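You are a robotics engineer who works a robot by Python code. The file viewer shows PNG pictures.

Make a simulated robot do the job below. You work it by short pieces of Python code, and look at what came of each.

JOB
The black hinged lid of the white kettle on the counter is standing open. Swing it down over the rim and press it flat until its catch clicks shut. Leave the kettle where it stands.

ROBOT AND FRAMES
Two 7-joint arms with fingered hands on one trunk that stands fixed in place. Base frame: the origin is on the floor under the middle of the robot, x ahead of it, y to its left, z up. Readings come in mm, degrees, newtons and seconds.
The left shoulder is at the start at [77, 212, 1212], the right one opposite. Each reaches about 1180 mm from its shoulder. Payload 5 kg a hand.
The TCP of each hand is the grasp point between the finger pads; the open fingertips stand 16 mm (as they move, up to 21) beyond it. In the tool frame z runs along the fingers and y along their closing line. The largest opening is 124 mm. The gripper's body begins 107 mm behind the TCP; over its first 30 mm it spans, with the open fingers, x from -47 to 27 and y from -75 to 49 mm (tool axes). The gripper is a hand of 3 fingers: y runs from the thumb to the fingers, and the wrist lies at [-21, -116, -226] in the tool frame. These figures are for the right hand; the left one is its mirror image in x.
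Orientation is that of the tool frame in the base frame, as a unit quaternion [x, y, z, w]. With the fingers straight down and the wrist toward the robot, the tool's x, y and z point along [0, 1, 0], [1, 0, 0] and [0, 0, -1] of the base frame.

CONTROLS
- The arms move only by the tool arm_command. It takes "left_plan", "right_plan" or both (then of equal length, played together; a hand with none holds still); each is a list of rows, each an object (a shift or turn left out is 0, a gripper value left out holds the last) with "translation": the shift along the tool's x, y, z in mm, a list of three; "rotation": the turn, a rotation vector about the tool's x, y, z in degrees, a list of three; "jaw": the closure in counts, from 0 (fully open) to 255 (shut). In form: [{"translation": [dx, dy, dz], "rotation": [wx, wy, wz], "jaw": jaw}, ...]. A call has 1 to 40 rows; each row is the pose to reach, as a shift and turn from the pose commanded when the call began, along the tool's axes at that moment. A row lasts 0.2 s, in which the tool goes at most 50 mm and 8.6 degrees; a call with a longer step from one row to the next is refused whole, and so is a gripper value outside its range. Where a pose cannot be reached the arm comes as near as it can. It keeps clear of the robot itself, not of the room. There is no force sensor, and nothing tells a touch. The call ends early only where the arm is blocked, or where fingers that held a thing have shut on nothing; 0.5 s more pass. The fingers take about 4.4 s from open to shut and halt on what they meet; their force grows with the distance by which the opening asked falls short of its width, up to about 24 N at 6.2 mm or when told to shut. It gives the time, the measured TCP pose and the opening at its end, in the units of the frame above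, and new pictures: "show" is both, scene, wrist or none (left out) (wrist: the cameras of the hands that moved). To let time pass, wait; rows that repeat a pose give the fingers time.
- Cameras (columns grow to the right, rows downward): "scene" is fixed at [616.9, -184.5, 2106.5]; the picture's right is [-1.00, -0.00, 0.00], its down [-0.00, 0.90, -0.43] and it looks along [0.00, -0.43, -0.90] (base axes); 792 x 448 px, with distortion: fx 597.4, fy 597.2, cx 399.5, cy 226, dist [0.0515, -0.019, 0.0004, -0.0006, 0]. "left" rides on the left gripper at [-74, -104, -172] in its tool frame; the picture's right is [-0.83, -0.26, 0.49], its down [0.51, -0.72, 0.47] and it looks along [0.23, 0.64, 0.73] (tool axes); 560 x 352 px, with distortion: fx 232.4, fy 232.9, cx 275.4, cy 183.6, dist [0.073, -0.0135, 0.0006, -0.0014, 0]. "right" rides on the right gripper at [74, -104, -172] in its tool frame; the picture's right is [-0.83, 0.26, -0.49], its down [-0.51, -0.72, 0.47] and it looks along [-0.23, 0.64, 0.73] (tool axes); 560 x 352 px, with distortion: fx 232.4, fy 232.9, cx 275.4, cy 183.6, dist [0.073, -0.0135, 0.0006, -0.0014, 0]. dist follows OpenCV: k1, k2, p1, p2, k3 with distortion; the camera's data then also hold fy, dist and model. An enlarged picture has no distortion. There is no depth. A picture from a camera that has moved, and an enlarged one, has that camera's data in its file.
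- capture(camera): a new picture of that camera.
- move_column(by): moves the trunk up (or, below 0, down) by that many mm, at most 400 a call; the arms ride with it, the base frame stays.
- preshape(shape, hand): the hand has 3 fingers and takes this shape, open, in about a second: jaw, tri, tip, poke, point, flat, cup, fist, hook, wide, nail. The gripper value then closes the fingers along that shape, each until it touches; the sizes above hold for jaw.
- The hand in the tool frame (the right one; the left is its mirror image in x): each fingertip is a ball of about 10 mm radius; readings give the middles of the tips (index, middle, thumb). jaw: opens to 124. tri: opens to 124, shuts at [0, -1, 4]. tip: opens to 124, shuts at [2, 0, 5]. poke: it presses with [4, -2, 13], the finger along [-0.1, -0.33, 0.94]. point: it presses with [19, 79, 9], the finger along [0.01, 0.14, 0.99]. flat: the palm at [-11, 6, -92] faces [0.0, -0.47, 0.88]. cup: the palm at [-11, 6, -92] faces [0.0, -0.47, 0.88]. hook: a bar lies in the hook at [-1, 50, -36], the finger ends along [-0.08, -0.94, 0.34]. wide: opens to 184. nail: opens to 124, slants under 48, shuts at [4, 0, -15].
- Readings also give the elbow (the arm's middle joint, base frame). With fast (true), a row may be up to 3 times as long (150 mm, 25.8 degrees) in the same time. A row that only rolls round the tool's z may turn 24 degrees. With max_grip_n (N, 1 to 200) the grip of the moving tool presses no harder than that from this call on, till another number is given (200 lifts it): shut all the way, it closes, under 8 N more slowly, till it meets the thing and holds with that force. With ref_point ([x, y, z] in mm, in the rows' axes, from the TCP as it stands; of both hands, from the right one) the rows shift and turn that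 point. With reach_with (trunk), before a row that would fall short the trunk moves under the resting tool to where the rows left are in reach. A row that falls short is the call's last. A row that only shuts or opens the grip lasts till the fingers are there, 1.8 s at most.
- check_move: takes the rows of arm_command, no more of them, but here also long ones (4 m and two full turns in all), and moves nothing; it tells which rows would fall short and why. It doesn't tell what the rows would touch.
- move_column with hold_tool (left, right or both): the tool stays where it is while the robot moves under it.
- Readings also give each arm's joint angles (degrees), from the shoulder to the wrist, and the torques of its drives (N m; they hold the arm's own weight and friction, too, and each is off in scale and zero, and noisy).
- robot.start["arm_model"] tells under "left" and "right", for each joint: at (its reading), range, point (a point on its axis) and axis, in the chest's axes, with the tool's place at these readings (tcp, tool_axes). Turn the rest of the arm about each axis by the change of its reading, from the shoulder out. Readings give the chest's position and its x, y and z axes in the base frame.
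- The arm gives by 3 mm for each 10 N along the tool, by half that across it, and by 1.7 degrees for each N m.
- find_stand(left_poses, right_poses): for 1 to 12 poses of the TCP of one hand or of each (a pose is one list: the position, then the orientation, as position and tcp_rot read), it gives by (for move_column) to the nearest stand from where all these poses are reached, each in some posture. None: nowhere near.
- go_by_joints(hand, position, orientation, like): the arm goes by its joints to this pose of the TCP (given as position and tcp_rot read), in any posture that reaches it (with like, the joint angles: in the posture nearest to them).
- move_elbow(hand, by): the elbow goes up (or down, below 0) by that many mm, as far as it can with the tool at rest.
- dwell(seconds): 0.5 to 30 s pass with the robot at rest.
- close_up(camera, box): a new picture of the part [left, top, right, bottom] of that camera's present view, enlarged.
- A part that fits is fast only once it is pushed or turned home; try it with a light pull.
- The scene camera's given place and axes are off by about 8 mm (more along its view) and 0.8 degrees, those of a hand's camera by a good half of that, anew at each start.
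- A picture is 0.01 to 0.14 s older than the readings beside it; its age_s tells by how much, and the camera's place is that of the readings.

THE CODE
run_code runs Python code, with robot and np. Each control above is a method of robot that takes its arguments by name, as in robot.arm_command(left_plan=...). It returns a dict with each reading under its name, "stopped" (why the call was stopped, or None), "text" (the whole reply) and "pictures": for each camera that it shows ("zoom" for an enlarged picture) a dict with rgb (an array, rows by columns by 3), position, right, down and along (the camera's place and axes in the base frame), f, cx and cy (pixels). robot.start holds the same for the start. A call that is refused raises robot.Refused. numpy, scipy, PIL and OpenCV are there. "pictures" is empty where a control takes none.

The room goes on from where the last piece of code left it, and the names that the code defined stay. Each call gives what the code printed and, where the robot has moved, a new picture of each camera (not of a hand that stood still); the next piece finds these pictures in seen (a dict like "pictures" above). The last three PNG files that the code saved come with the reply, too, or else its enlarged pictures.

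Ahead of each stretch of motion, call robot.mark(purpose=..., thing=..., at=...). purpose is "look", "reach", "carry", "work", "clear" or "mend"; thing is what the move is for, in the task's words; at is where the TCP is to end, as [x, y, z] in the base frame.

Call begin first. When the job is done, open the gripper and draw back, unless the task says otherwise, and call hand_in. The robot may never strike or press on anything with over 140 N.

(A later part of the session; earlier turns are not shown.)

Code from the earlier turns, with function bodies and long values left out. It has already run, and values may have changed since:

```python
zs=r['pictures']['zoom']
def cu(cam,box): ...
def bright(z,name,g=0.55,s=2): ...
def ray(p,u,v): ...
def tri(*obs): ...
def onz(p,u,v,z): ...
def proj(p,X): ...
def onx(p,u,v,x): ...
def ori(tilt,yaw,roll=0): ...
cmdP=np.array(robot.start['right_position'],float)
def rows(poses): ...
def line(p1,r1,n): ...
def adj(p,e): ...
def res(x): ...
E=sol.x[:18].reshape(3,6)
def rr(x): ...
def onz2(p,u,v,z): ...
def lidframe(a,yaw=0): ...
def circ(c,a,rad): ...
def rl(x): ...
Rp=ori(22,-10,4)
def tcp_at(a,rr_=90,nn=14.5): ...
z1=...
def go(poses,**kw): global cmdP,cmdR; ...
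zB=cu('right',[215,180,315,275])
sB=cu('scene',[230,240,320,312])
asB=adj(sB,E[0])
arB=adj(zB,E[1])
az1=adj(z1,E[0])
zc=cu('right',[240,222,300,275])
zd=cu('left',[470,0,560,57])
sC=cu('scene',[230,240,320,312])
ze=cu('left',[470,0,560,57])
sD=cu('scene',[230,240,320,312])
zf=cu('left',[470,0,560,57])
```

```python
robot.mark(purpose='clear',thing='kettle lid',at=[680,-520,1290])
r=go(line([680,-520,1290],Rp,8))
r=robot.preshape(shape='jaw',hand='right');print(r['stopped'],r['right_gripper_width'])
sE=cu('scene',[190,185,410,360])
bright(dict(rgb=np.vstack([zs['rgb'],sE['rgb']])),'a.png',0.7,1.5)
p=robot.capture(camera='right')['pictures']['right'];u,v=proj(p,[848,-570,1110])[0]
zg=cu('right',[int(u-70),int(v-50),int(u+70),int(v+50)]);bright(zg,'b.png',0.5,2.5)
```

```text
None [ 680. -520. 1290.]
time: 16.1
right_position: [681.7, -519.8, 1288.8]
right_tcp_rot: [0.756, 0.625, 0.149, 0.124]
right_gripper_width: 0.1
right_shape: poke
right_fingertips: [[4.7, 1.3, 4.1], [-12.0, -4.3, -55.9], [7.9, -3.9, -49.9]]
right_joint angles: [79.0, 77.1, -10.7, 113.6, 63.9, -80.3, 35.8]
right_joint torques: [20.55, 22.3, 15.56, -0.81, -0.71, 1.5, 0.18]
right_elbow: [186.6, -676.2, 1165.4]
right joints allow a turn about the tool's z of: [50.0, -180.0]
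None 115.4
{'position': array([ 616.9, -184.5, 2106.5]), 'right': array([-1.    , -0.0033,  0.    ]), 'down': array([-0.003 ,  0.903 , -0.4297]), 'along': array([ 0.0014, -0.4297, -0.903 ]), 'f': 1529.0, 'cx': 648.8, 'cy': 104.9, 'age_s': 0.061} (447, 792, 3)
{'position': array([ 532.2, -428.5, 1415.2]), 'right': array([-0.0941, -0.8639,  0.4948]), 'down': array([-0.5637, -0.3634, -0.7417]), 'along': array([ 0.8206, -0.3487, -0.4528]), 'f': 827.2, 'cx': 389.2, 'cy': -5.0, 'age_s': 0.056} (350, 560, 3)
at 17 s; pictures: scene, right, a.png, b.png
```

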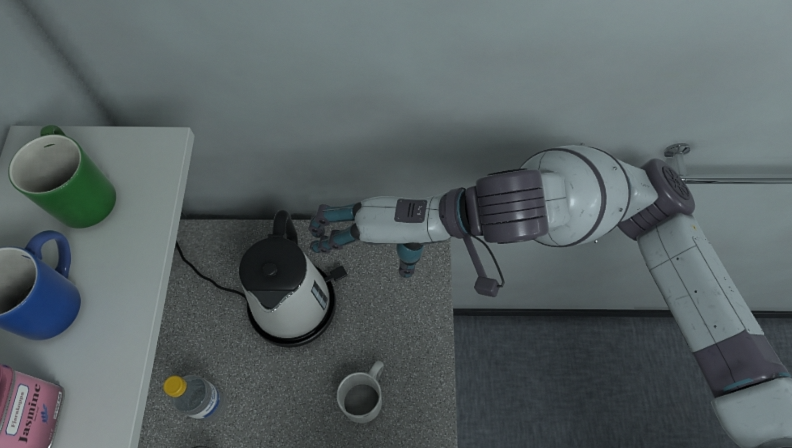

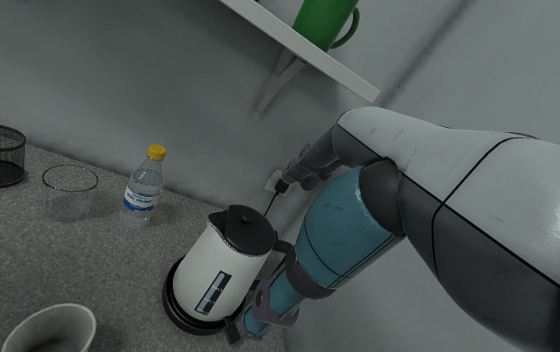

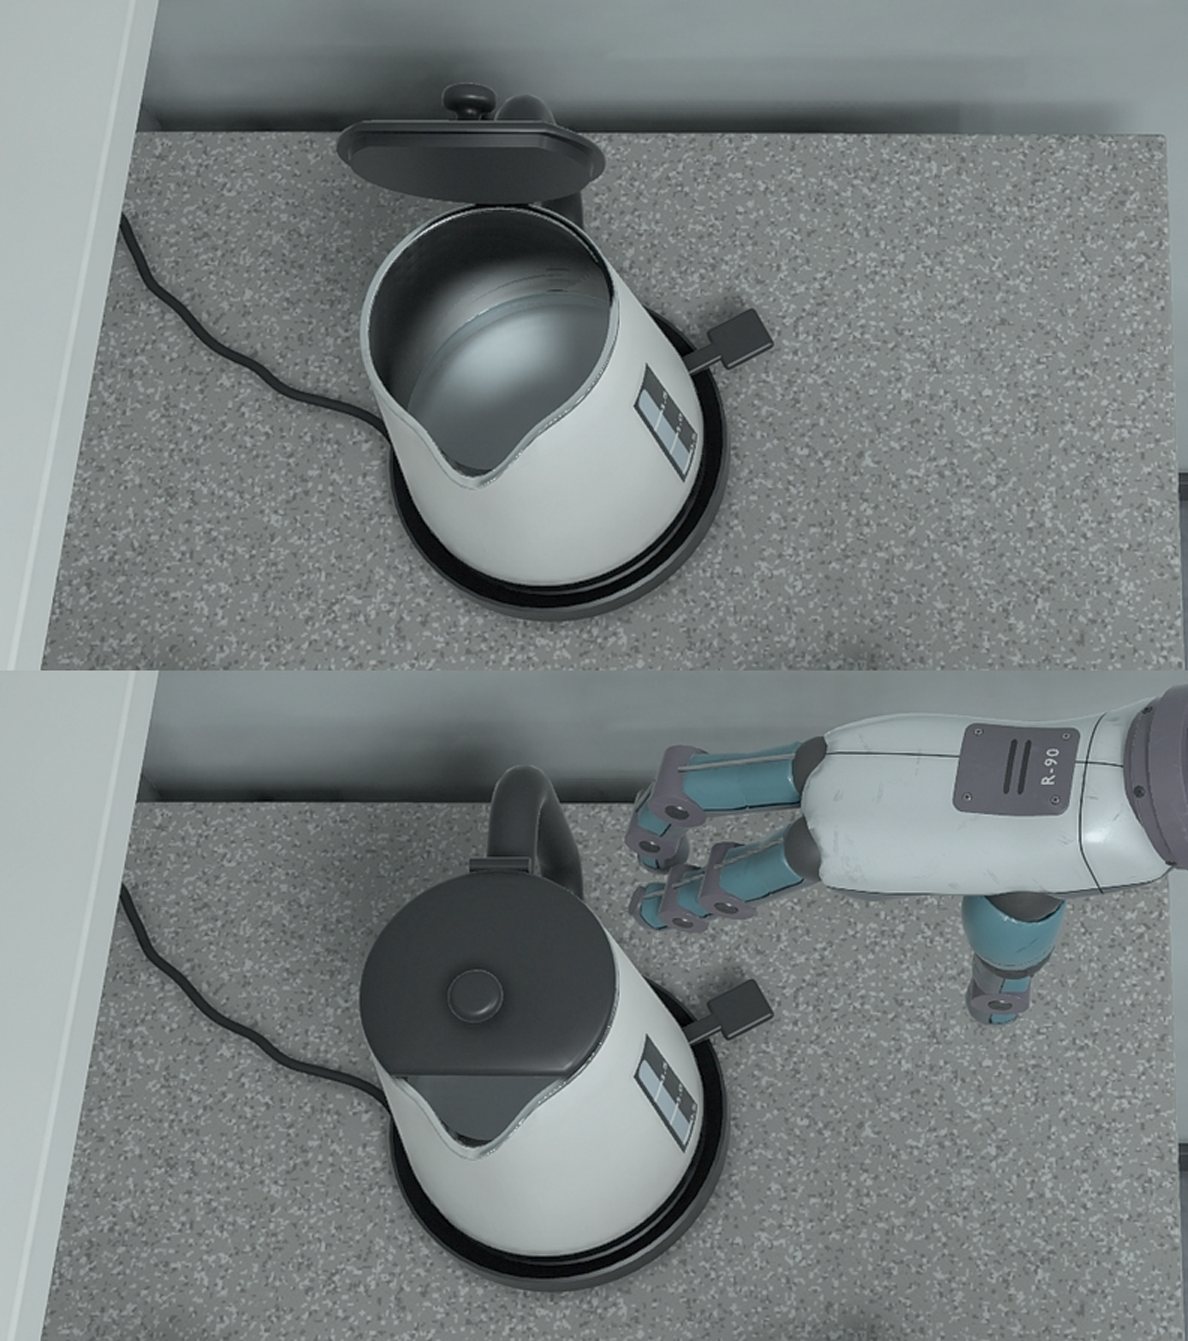

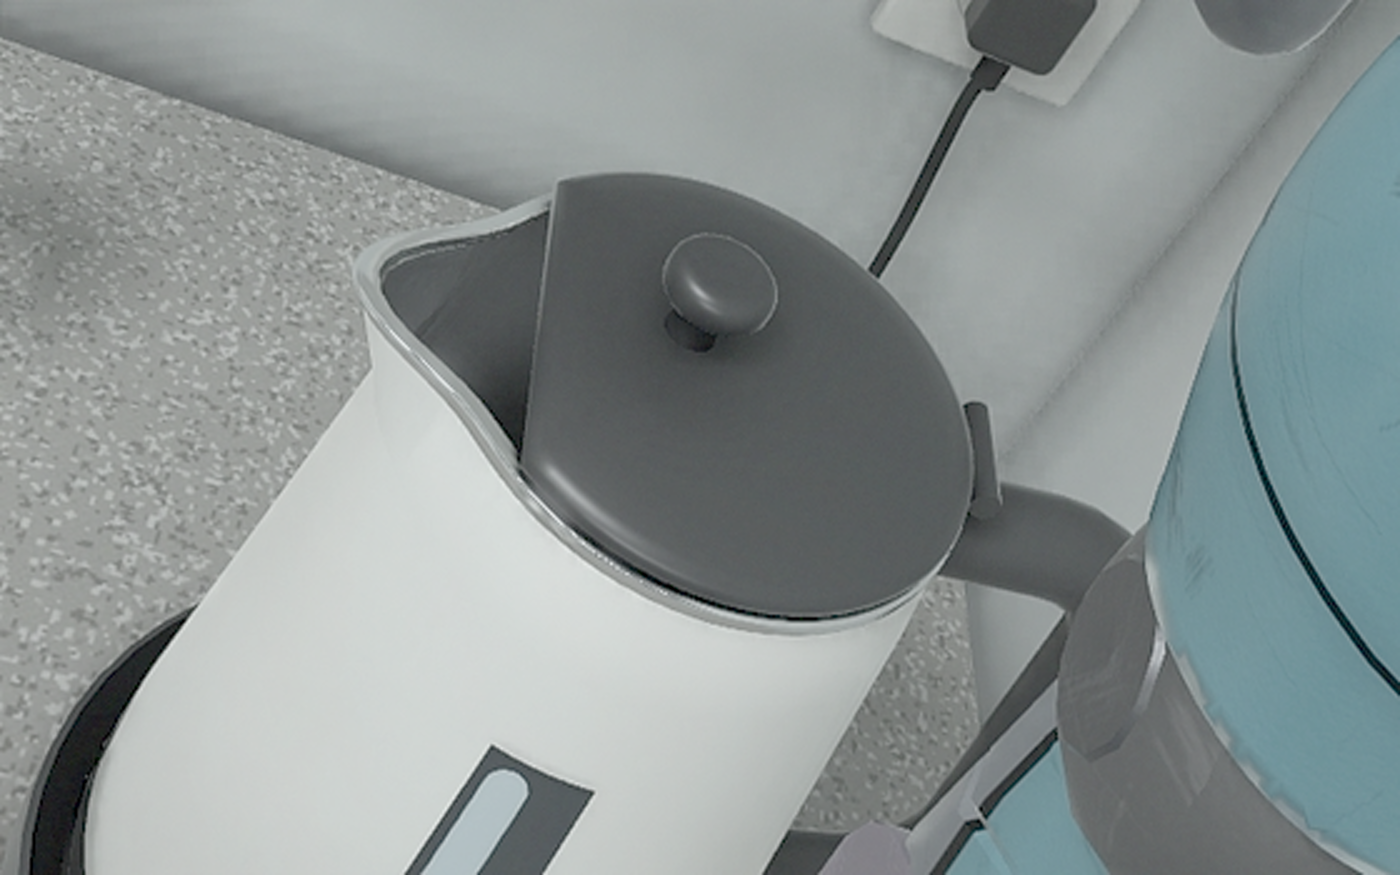

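Request:
hand_in()

```text
Handed in.
```

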